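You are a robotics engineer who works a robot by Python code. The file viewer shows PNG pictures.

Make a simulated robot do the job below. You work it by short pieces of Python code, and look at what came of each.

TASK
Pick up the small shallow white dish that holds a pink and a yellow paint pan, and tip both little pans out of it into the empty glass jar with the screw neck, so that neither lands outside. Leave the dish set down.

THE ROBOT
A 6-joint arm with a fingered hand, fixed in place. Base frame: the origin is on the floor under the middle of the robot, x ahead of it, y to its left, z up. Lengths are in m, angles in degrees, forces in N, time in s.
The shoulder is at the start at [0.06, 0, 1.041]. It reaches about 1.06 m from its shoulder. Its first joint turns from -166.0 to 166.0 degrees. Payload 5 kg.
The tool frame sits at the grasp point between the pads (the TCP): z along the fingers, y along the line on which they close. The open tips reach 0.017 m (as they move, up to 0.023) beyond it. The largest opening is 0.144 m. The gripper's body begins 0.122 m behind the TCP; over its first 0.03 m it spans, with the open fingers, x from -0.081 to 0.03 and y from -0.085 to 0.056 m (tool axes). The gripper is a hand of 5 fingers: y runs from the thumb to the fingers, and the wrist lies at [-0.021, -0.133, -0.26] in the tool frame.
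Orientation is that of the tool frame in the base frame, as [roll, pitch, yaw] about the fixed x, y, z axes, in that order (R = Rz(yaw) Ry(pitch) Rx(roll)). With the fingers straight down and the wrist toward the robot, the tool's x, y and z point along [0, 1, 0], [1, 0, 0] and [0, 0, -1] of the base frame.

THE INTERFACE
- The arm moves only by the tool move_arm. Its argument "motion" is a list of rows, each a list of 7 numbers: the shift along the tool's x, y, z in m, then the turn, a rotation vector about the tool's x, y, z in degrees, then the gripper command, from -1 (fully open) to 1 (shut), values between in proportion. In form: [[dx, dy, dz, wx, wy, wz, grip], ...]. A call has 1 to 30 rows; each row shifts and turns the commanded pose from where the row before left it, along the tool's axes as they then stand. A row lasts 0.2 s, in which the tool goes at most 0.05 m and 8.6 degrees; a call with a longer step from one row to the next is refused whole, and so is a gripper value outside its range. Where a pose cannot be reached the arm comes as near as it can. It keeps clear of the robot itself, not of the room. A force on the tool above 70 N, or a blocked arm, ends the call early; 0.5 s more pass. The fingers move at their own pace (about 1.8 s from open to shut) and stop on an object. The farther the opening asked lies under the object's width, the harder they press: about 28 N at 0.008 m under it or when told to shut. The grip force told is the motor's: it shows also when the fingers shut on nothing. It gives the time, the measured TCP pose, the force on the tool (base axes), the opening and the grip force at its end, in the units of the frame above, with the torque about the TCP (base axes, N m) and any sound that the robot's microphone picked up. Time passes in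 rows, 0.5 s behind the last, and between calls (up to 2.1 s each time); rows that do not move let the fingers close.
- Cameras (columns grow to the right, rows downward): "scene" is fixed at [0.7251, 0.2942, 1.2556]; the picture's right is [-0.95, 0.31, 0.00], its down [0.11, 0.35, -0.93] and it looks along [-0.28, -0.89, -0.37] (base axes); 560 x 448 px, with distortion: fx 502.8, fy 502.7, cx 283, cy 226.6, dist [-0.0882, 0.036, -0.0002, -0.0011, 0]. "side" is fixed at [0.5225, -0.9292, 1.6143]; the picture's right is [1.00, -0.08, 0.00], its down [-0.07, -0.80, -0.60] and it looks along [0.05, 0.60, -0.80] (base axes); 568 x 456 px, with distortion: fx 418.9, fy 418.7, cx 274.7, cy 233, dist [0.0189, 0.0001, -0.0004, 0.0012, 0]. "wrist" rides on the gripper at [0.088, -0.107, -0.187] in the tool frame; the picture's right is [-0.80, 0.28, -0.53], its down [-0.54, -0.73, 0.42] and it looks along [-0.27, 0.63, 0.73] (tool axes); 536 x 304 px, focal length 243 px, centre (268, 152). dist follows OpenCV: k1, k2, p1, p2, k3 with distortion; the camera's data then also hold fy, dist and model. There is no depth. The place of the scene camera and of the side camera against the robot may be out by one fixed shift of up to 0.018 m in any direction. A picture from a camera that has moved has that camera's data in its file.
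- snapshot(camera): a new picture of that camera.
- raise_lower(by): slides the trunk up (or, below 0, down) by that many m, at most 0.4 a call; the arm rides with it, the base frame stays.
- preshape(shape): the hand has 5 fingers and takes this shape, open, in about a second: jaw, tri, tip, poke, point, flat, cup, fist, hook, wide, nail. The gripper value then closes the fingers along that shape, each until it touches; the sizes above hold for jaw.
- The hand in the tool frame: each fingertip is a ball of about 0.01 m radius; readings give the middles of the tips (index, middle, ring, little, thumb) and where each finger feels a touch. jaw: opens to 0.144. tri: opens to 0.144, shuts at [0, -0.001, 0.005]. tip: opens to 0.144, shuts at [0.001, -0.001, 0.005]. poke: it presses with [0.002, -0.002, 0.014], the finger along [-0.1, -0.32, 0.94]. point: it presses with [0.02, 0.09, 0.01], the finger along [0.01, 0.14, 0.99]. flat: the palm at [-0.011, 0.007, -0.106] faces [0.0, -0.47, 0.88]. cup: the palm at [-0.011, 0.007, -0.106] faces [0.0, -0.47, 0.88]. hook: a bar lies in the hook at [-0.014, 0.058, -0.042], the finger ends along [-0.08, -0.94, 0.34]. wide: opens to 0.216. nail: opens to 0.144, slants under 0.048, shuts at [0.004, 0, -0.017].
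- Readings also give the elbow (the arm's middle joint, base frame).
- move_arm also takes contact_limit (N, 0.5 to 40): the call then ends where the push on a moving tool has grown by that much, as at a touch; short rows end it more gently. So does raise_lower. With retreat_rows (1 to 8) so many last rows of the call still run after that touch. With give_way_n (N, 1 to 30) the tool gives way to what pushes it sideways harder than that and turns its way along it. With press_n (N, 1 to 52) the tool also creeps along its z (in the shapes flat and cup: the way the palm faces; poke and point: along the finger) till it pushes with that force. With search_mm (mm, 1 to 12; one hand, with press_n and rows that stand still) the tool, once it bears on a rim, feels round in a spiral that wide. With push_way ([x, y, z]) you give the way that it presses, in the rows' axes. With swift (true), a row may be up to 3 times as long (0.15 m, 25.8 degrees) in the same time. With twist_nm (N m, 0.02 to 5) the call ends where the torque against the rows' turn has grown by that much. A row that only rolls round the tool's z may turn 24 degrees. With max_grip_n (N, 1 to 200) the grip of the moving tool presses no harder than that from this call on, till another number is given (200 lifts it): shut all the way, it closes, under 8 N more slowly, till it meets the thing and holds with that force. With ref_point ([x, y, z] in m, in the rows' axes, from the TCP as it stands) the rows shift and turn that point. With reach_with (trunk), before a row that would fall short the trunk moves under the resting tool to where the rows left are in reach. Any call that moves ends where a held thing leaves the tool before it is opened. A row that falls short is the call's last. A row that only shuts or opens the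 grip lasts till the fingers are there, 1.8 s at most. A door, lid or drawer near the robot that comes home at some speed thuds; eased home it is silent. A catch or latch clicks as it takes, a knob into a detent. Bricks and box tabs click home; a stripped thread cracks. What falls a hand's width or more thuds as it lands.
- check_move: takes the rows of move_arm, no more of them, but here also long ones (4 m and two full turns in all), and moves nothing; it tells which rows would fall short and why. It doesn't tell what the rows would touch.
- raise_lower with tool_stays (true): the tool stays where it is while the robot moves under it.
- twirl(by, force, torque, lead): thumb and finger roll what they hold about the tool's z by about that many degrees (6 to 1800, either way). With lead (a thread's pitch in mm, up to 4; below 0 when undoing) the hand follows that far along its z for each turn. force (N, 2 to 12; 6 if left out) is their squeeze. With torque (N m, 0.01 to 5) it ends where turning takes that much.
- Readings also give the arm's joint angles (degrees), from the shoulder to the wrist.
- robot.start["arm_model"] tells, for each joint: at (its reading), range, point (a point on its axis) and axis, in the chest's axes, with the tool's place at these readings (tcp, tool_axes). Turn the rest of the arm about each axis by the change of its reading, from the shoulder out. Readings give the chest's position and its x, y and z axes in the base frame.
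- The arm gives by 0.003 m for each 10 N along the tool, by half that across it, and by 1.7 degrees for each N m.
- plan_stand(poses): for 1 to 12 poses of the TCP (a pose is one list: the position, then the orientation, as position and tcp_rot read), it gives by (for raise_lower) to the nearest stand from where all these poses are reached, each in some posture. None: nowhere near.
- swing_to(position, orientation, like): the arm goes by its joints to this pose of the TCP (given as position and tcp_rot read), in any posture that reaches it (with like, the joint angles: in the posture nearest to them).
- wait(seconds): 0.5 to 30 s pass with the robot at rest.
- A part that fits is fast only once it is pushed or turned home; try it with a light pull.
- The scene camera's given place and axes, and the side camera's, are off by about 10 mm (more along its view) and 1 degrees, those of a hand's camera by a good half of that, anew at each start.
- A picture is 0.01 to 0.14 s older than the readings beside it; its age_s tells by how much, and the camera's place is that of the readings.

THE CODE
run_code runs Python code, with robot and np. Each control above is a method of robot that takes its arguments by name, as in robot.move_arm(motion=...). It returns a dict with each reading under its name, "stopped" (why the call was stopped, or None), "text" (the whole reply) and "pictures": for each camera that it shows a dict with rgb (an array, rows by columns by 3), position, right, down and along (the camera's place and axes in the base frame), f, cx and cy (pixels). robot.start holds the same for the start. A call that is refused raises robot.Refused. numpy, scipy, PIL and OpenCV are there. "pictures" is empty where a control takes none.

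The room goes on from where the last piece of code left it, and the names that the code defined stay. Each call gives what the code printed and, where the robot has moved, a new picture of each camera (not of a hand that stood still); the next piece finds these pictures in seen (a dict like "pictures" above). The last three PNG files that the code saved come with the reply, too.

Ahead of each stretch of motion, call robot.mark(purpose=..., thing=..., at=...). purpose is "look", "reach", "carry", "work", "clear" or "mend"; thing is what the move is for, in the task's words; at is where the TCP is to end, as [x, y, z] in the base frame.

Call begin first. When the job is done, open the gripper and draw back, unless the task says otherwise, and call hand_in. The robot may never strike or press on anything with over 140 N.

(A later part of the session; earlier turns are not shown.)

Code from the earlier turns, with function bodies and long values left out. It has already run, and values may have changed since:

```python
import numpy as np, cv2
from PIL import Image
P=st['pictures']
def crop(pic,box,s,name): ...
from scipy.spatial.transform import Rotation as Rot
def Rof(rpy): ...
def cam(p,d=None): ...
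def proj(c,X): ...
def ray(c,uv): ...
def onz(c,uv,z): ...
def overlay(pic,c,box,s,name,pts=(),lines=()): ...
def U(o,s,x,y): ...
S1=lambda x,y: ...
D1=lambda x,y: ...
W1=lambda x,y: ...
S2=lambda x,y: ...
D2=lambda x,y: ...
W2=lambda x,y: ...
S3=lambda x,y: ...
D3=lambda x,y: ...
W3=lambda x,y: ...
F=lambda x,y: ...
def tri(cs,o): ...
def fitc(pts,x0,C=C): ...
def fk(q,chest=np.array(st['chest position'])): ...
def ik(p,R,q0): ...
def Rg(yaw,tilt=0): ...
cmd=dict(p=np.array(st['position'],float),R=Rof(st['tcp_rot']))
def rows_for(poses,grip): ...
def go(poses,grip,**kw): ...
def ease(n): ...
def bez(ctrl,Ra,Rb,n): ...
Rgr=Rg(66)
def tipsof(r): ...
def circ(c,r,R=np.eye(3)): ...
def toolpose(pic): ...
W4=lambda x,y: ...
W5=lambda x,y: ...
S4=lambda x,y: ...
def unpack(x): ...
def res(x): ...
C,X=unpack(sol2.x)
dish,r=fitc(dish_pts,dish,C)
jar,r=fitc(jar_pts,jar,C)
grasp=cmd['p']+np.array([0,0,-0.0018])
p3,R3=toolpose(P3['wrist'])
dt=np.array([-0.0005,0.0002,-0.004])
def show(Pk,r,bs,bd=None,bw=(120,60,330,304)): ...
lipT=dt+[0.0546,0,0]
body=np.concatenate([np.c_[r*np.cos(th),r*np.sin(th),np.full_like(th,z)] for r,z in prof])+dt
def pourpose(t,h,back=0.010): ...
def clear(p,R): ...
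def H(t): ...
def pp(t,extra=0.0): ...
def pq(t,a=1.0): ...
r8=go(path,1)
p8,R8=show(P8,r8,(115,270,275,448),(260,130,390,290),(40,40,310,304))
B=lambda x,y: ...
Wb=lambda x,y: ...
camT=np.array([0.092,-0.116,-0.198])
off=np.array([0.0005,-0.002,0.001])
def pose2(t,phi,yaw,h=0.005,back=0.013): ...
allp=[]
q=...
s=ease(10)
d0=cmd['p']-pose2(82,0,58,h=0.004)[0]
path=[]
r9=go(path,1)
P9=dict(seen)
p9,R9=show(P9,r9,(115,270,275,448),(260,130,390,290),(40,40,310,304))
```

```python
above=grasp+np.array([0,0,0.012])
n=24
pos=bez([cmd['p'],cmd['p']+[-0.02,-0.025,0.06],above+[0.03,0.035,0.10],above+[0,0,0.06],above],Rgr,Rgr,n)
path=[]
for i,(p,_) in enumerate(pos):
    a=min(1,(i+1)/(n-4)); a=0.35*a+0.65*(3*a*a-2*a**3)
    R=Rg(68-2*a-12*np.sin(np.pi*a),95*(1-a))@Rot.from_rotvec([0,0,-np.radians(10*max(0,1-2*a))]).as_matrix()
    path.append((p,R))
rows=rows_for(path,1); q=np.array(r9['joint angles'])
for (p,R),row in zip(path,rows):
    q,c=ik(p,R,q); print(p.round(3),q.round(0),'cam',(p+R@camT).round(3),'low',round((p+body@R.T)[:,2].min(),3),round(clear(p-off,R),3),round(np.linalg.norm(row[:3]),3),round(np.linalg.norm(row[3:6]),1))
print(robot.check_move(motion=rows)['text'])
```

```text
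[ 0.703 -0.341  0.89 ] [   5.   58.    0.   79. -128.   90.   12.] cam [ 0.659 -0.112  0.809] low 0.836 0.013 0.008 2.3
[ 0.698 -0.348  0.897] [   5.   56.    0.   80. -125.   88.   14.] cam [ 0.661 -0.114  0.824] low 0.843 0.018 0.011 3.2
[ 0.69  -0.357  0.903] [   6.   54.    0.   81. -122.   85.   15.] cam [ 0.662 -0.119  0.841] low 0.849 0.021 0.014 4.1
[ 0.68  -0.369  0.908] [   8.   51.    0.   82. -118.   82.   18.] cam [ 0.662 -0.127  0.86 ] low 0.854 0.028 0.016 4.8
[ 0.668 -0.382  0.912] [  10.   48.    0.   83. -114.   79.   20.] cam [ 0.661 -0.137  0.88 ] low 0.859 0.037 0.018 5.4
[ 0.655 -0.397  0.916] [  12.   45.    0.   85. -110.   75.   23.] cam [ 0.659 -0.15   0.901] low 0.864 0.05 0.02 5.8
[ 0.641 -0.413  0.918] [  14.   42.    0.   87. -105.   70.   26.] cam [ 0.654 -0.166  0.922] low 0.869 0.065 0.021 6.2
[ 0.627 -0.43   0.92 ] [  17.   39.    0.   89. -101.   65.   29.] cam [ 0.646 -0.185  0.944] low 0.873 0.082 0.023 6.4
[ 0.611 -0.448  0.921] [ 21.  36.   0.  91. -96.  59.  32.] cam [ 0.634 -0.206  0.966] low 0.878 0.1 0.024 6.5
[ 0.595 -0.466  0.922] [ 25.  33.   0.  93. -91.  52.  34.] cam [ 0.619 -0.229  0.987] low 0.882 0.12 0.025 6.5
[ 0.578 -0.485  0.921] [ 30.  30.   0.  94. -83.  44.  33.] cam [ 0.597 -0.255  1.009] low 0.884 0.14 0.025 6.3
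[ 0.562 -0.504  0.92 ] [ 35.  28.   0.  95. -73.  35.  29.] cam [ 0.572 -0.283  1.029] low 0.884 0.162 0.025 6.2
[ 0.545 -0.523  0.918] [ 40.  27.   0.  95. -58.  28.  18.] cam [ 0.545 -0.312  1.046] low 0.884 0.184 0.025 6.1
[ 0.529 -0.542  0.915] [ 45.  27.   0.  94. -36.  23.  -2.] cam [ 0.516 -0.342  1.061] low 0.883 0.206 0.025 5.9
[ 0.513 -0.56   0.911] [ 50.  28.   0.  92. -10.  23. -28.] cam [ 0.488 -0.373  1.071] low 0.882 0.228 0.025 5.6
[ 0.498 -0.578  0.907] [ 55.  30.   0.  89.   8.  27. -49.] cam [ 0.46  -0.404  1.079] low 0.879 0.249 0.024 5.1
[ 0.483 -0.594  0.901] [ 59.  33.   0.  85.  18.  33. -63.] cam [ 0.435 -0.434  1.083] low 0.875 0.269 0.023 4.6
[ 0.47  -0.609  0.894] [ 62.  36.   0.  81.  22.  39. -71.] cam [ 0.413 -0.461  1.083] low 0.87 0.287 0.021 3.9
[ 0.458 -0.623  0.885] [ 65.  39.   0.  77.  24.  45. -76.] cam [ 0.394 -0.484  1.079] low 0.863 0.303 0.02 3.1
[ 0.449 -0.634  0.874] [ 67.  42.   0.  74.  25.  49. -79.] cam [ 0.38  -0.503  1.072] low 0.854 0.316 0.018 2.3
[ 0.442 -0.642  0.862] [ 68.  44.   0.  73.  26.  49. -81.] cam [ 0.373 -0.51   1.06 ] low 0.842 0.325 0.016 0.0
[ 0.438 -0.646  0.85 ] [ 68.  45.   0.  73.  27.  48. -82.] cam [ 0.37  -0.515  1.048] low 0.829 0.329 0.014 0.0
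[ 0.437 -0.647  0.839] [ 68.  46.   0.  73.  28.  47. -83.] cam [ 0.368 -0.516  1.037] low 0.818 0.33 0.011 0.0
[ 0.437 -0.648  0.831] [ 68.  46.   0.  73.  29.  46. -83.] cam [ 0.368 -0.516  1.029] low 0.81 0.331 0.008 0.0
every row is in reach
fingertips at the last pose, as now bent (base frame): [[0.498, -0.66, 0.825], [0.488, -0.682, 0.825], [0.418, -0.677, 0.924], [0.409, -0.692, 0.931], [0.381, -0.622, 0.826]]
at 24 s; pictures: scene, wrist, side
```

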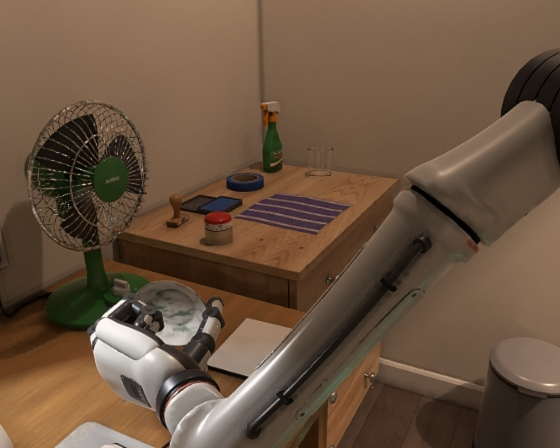

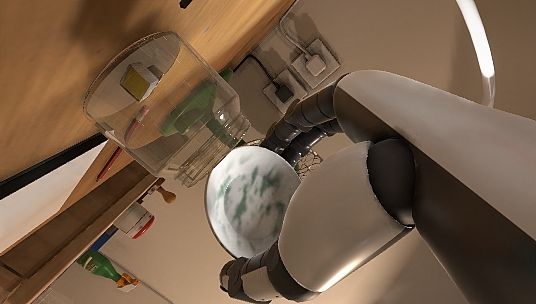

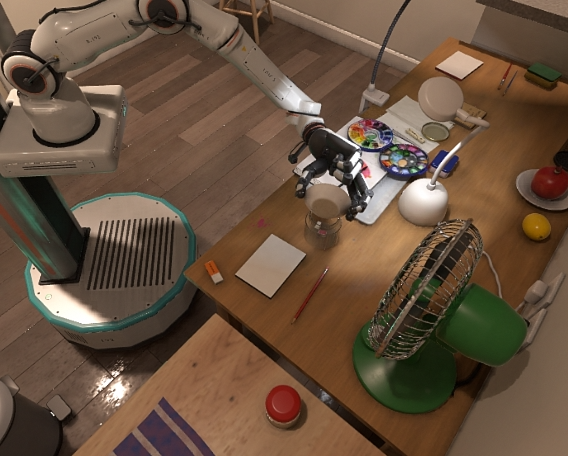

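```python
path=[]
for i,(p,_) in enumerate(pos):
    a=min(1,(i+1)/(n-4)); a=0.35*a+0.65*(3*a*a-2*a**3)
    R=Rg(68-2*a-18*np.sin(np.pi*a),95*(1-a))@Rot.from_rotvec([0,0,-np.radians(10*max(0,1-2*a))]).as_matrix()
    path.append((p,R))
rows=rows_for(path,1); assert max(np.linalg.norm(r[3:6]) for r in rows)<8.5
assert min(clear(p-off,R) for p,R in path)>0.01
robot.mark(purpose='carry',thing='small shallow white dish',at=[float(v) for v in grasp])
r10=go(path,1)
if r10['stopped'] is None and r10['grip_width']>0.09:
    r11=go([(grasp+[0,0,z],Rgr) for z in (0.008,0.004,0.0015,-0.0005,-0.002)],1,contact_limit=3)
```

```text
t: 29.5
position: [0.4371, -0.6469, 0.8299]
tcp_rot: [179.9, 0.2, 66.1]
wrist_force: [0.0, -1.2, -0.4]
wrist_torque: [0.01, -0.01, 0.03]
grip_width: 0.1014
finger_force: 9.9
shape: tri
fingertips: [[0.0119, 0.0596, 0.0065], [-0.0132, 0.0591, 0.0056], [-0.0359, -0.0059, -0.0928], [-0.0523, -0.0077, -0.0997], [-0.0001, -0.0622, 0.0039]]
touch: [[0.0111, 0.0511, 0.0058], [-0.0108, 0.052, 0.0063], -, -, [0.0024, -0.0541, 0.0044]]
joint angles: [68.1, 45.9, 0.0, 73.5, 29.0, 46.1, -83.5]
elbow: [0.1666, -0.2628, 1.2576]
joints allow a turn about the tool's z of: [20.0, -40.0]
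trunk travel left (down, up): [-0.45, 0.14]
chest position: [0.0002, -0.0026, 1.0409]
chest axes: [[1.0, 0.0, -0.0005], [0.0, 1.0, 0.0016], [0.0005, -0.0016, 1.0]]
t: 31.3
position: [0.4379, -0.6461, 0.8216]
tcp_rot: [179.9, 0.2, 66.1]
wrist_force: [-0.7, -0.1, 0.0]
wrist_torque: [-0.01, -0.03, 0.0]
grip_width: 0.1007
finger_force: 9.6
shape: tri
fingertips: [[0.0119, 0.0596, 0.0065], [-0.0123, 0.0598, 0.0058], [-0.0359, -0.0059, -0.0928], [-0.0523, -0.0077, -0.0997], [-0.0012, -0.0616, 0.0044]]
touch: [[0.0108, 0.052, 0.0064], [-0.0101, 0.052, 0.0055], -, -, [0.0013, -0.0538, 0.0043]]
joint angles: [68.0, 46.6, 0.0, 73.8, 30.1, 45.1, -84.2]
elbow: [0.1672, -0.2613, 1.2547]
joints allow a turn about the tool's z of: [20.0, -40.0]
trunk travel left (down, up): [-0.45, 0.14]
chest position: [0.0001, -0.0025, 1.0409]
chest axes: [[1.0, 0.0, -0.0005], [0.0, 1.0, 0.0016], [0.0005, -0.0016, 1.0]]
stopped in row 5: the force on the tool changed by as much as was asked; the commanded pose now lies on the row's line, as far along as the tool got
at 31 s; pictures: scene, wrist, side
```

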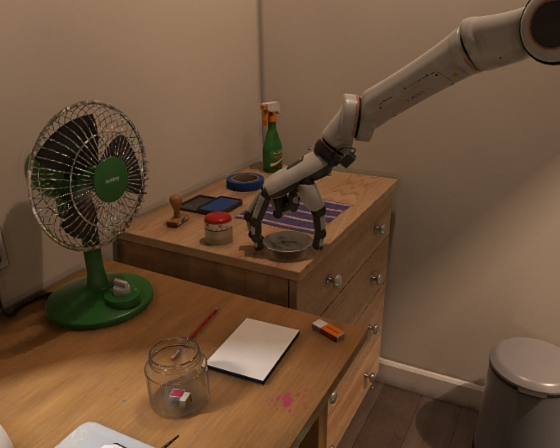

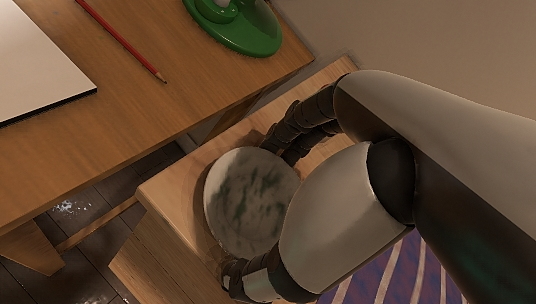

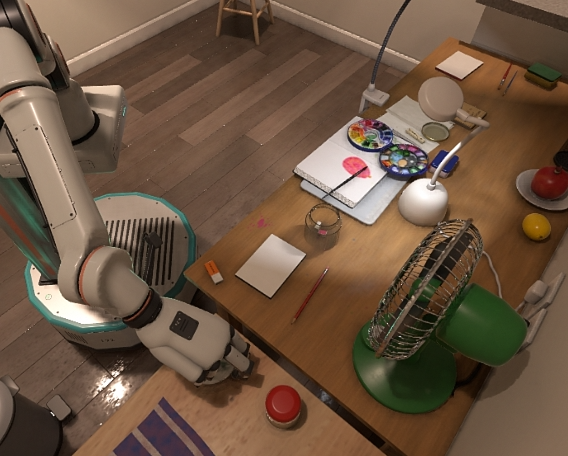

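```python
P11=dict(seen); print(toolpose(P11['wrist'])[0],p3)
overlay(P11['scene'],C['scene'],(225,170,355,275),10,'a.png',[],[circ(dish[:3],dish[3])])
crop(P11['scene'],(125,320,235,430),8,'b.png')
crop(P11['side'],(285,185,365,265),10,'c.png')
```

```text
[ 0.4375 -0.645   0.8208] [ 0.4362 -0.6459  0.8199]
at 31 s; pictures: a.png, b.png, c.png
```

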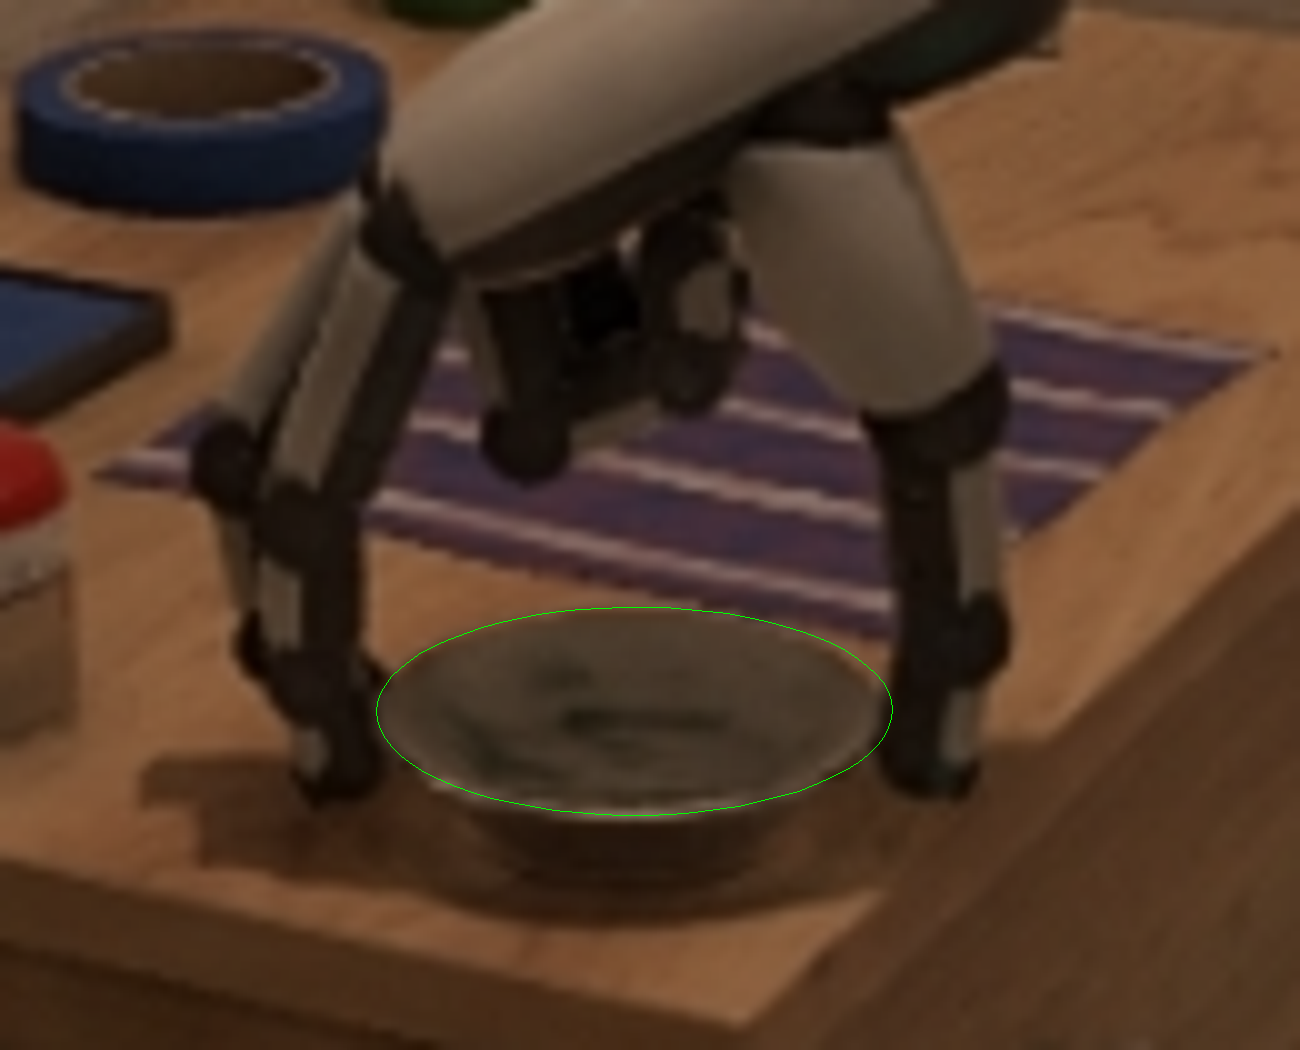

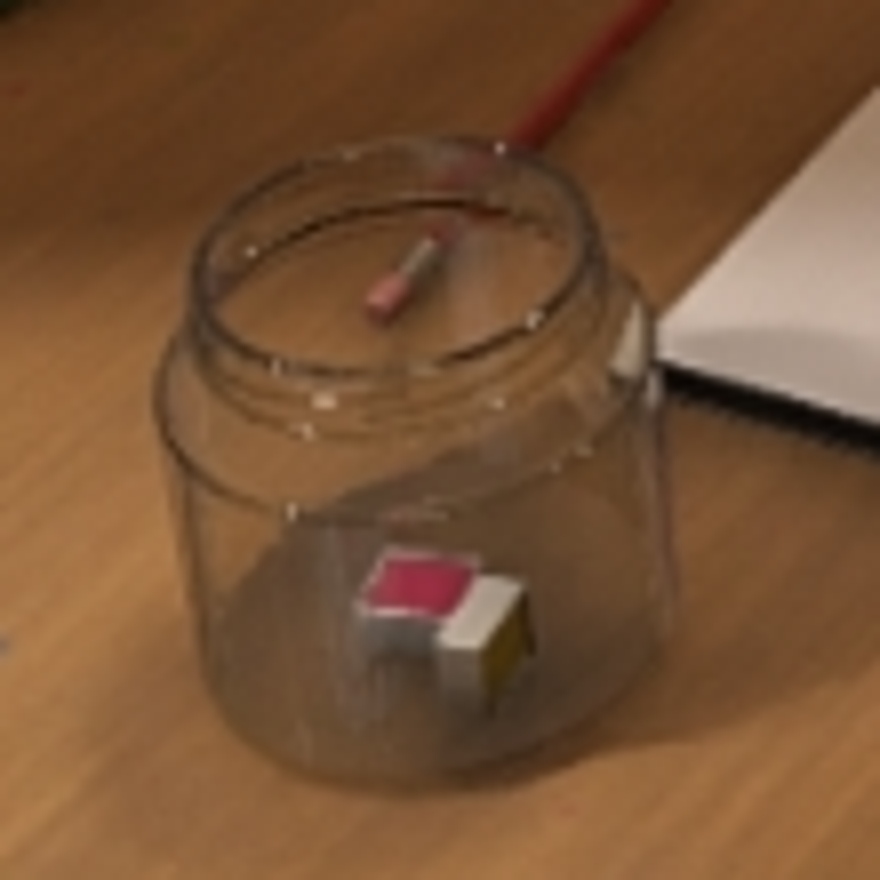

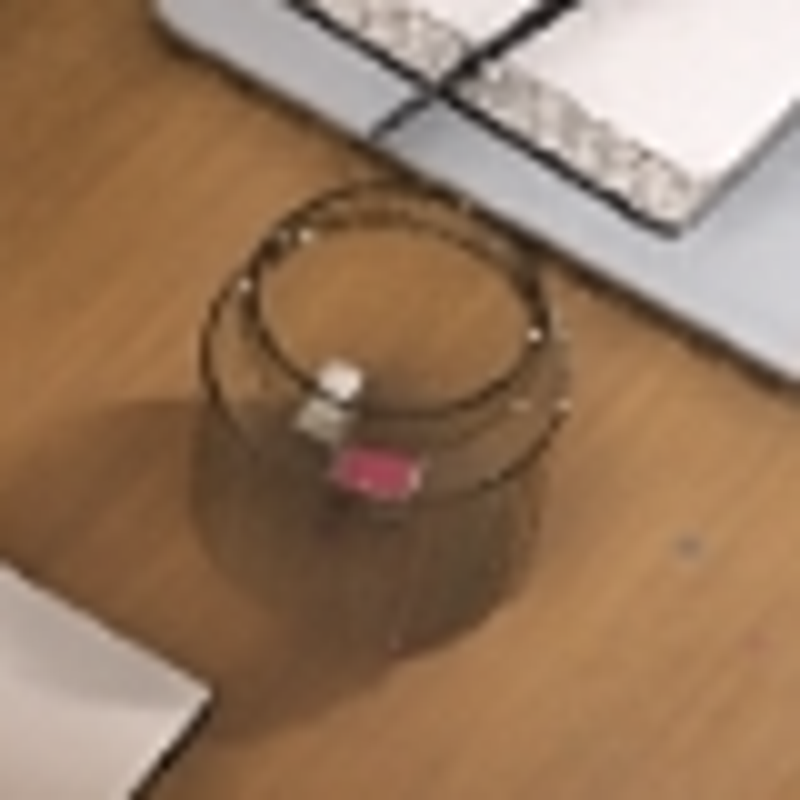

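```python
p0=cmd['p'].copy(); R=cmd['R'].copy(); end=p0+[-0.09,0.07,0.16]
robot.mark(purpose='clear',thing='small shallow white dish',at=[float(v) for v in end])
path=[(p0,R)]+bez([p0,p0+[0,0,0.10],end],R,R,8)
r12=go(path,-1)
```

```text
t: 38.4
position: [0.3473, -0.5775, 0.9794]
tcp_rot: [179.7, 0.1, 66.0]
wrist_force: [-0.1, 0.5, -1.2]
wrist_torque: [0.03, -0.02, 0.04]
grip_width: 0.1374
finger_force: 0.1
shape: tri
fingertips: [[0.013, 0.0821, 0.0053], [-0.012, 0.0816, 0.0056], [-0.0357, -0.0102, -0.0791], [-0.0526, -0.0113, -0.088], [0.0003, -0.0826, 0.0027]]
joint angles: [73.9, 21.6, 0.0, 90.2, 22.8, 56.8, -85.7]
elbow: [0.1067, -0.1601, 1.3565]
joints allow a turn about the tool's z of: [30.0, -70.0]
trunk travel left (down, up): [-0.45, 0.14]
chest position: [-0.0003, -0.0022, 1.0409]
chest axes: [[1.0, 0.0, -0.0001], [0.0, 1.0, 0.0012], [0.0001, -0.0012, 1.0]]
at 38 s; pictures: scene, wrist, side
```

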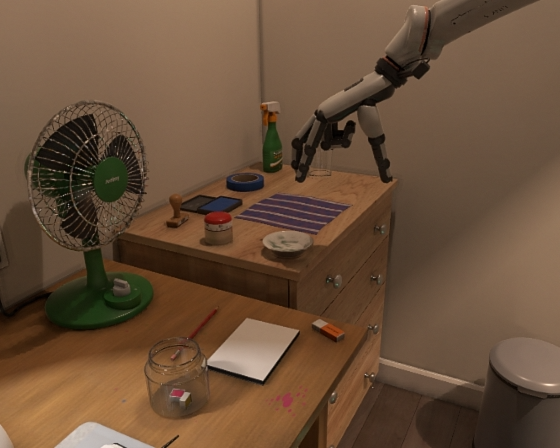

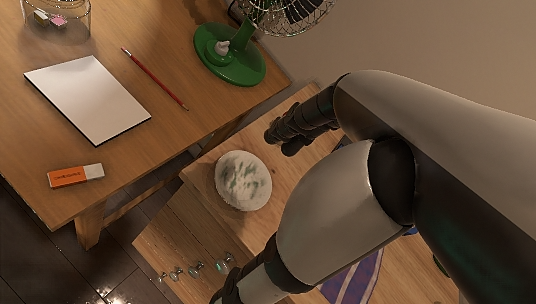

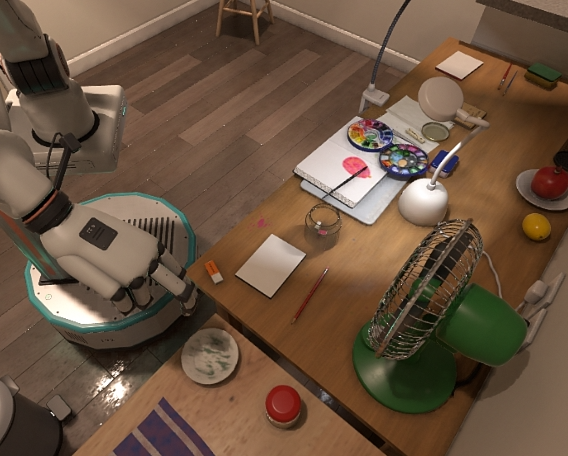

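```python
for k,nm in (('scene','a.png'),('side','b.png')):
    im=Image.fromarray(np.hstack([P[k]['rgb'],seen[k]['rgb']])); im.resize((int(im.width*1.6),int(im.height*1.6)),Image.BICUBIC).save(nm)
overlay(seen['scene'],C['scene'],(130,205,350,430),5,'c.png',[],[circ(dish[:3],dish[3]),circ(jar[:3],jar[3])])
```

```text
at 38 s; pictures: a.png, b.png, c.png
```

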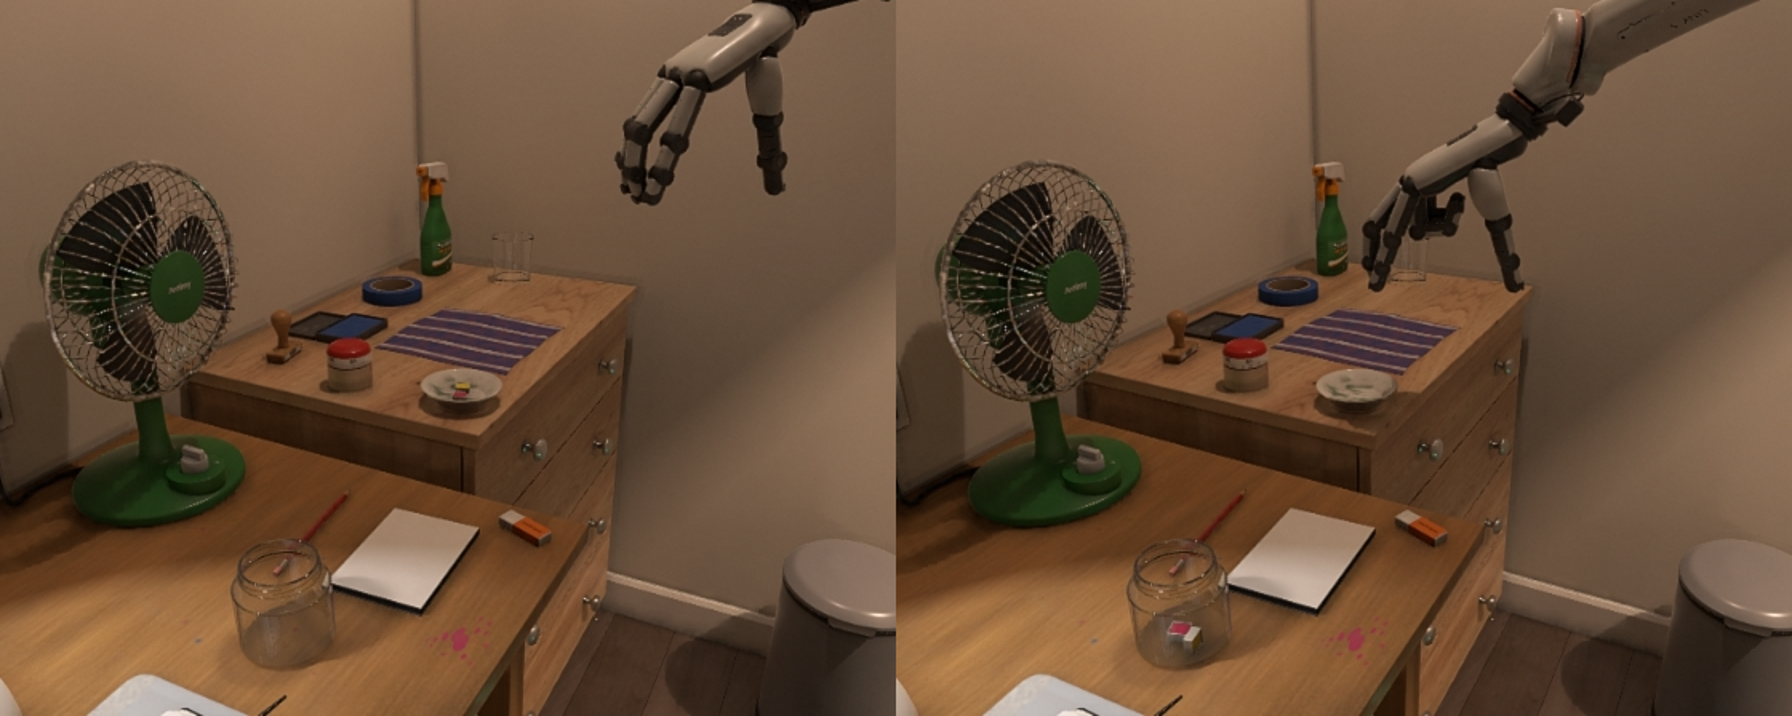

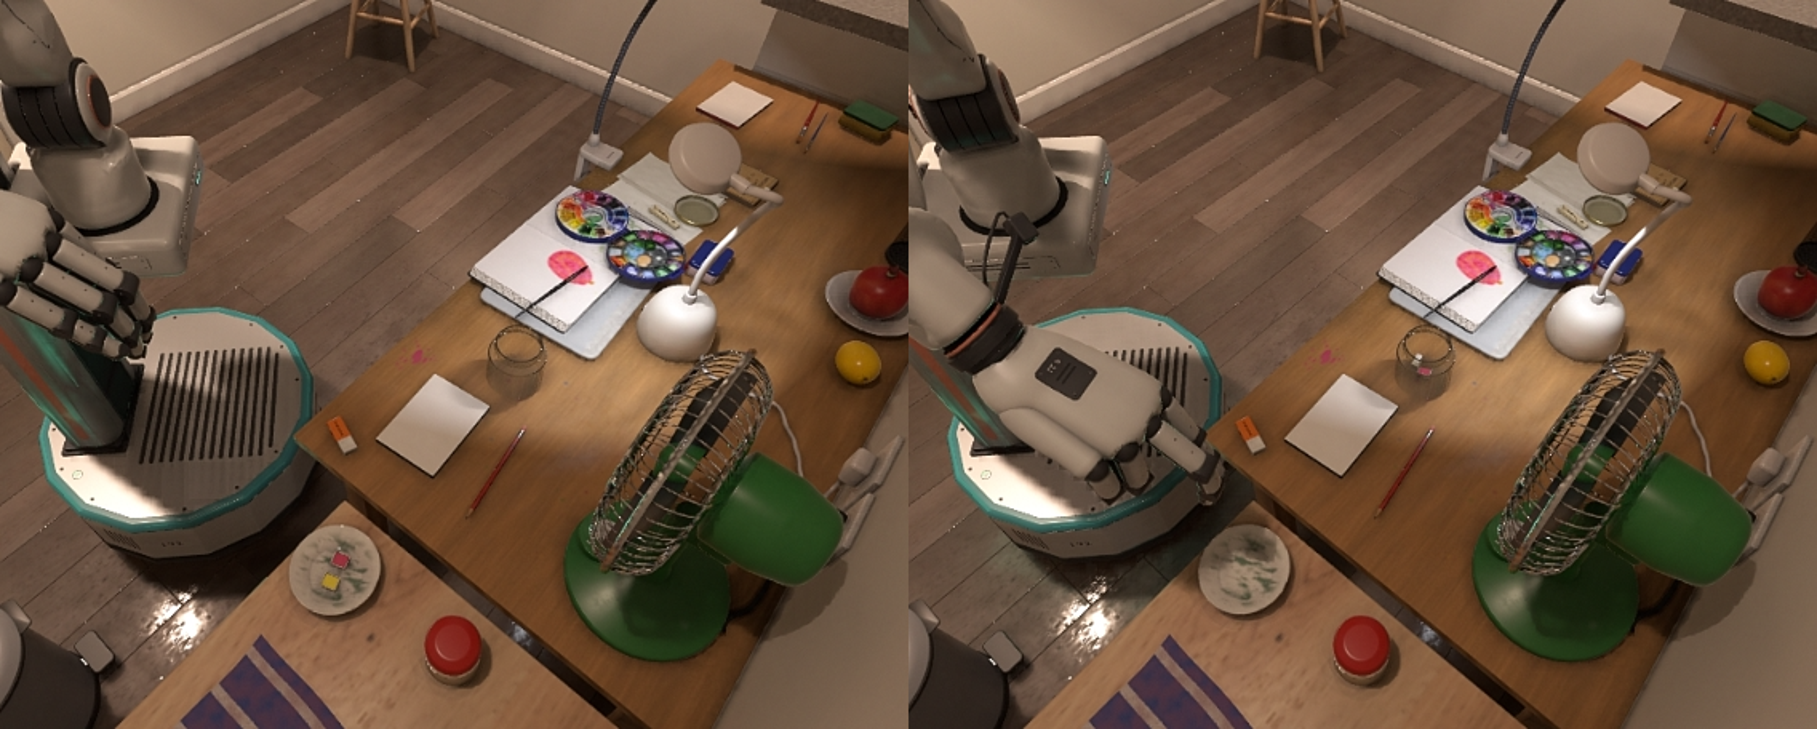

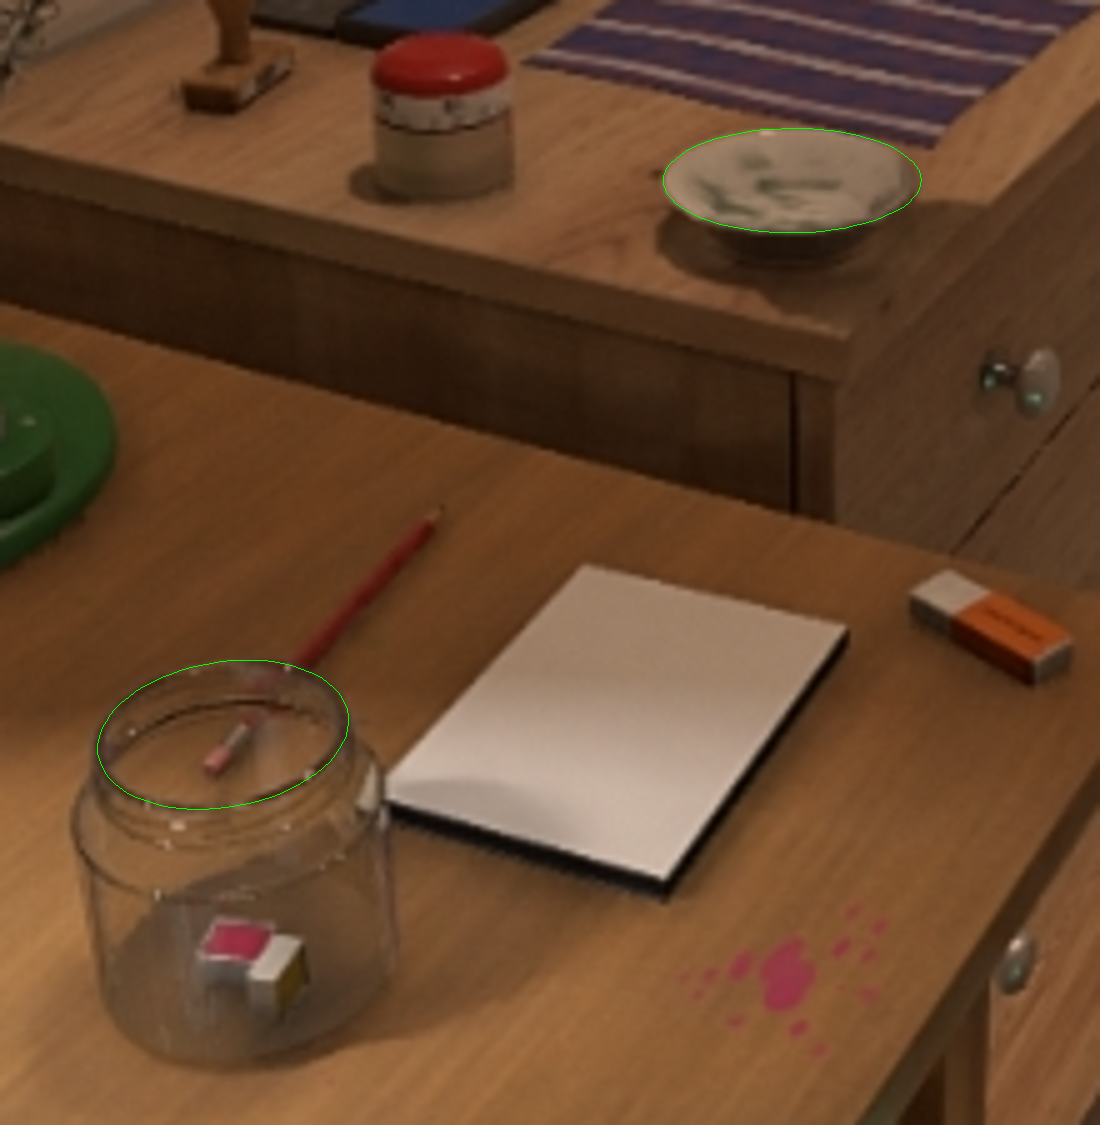

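Request:
hand_in()

```text
Handed in.
```

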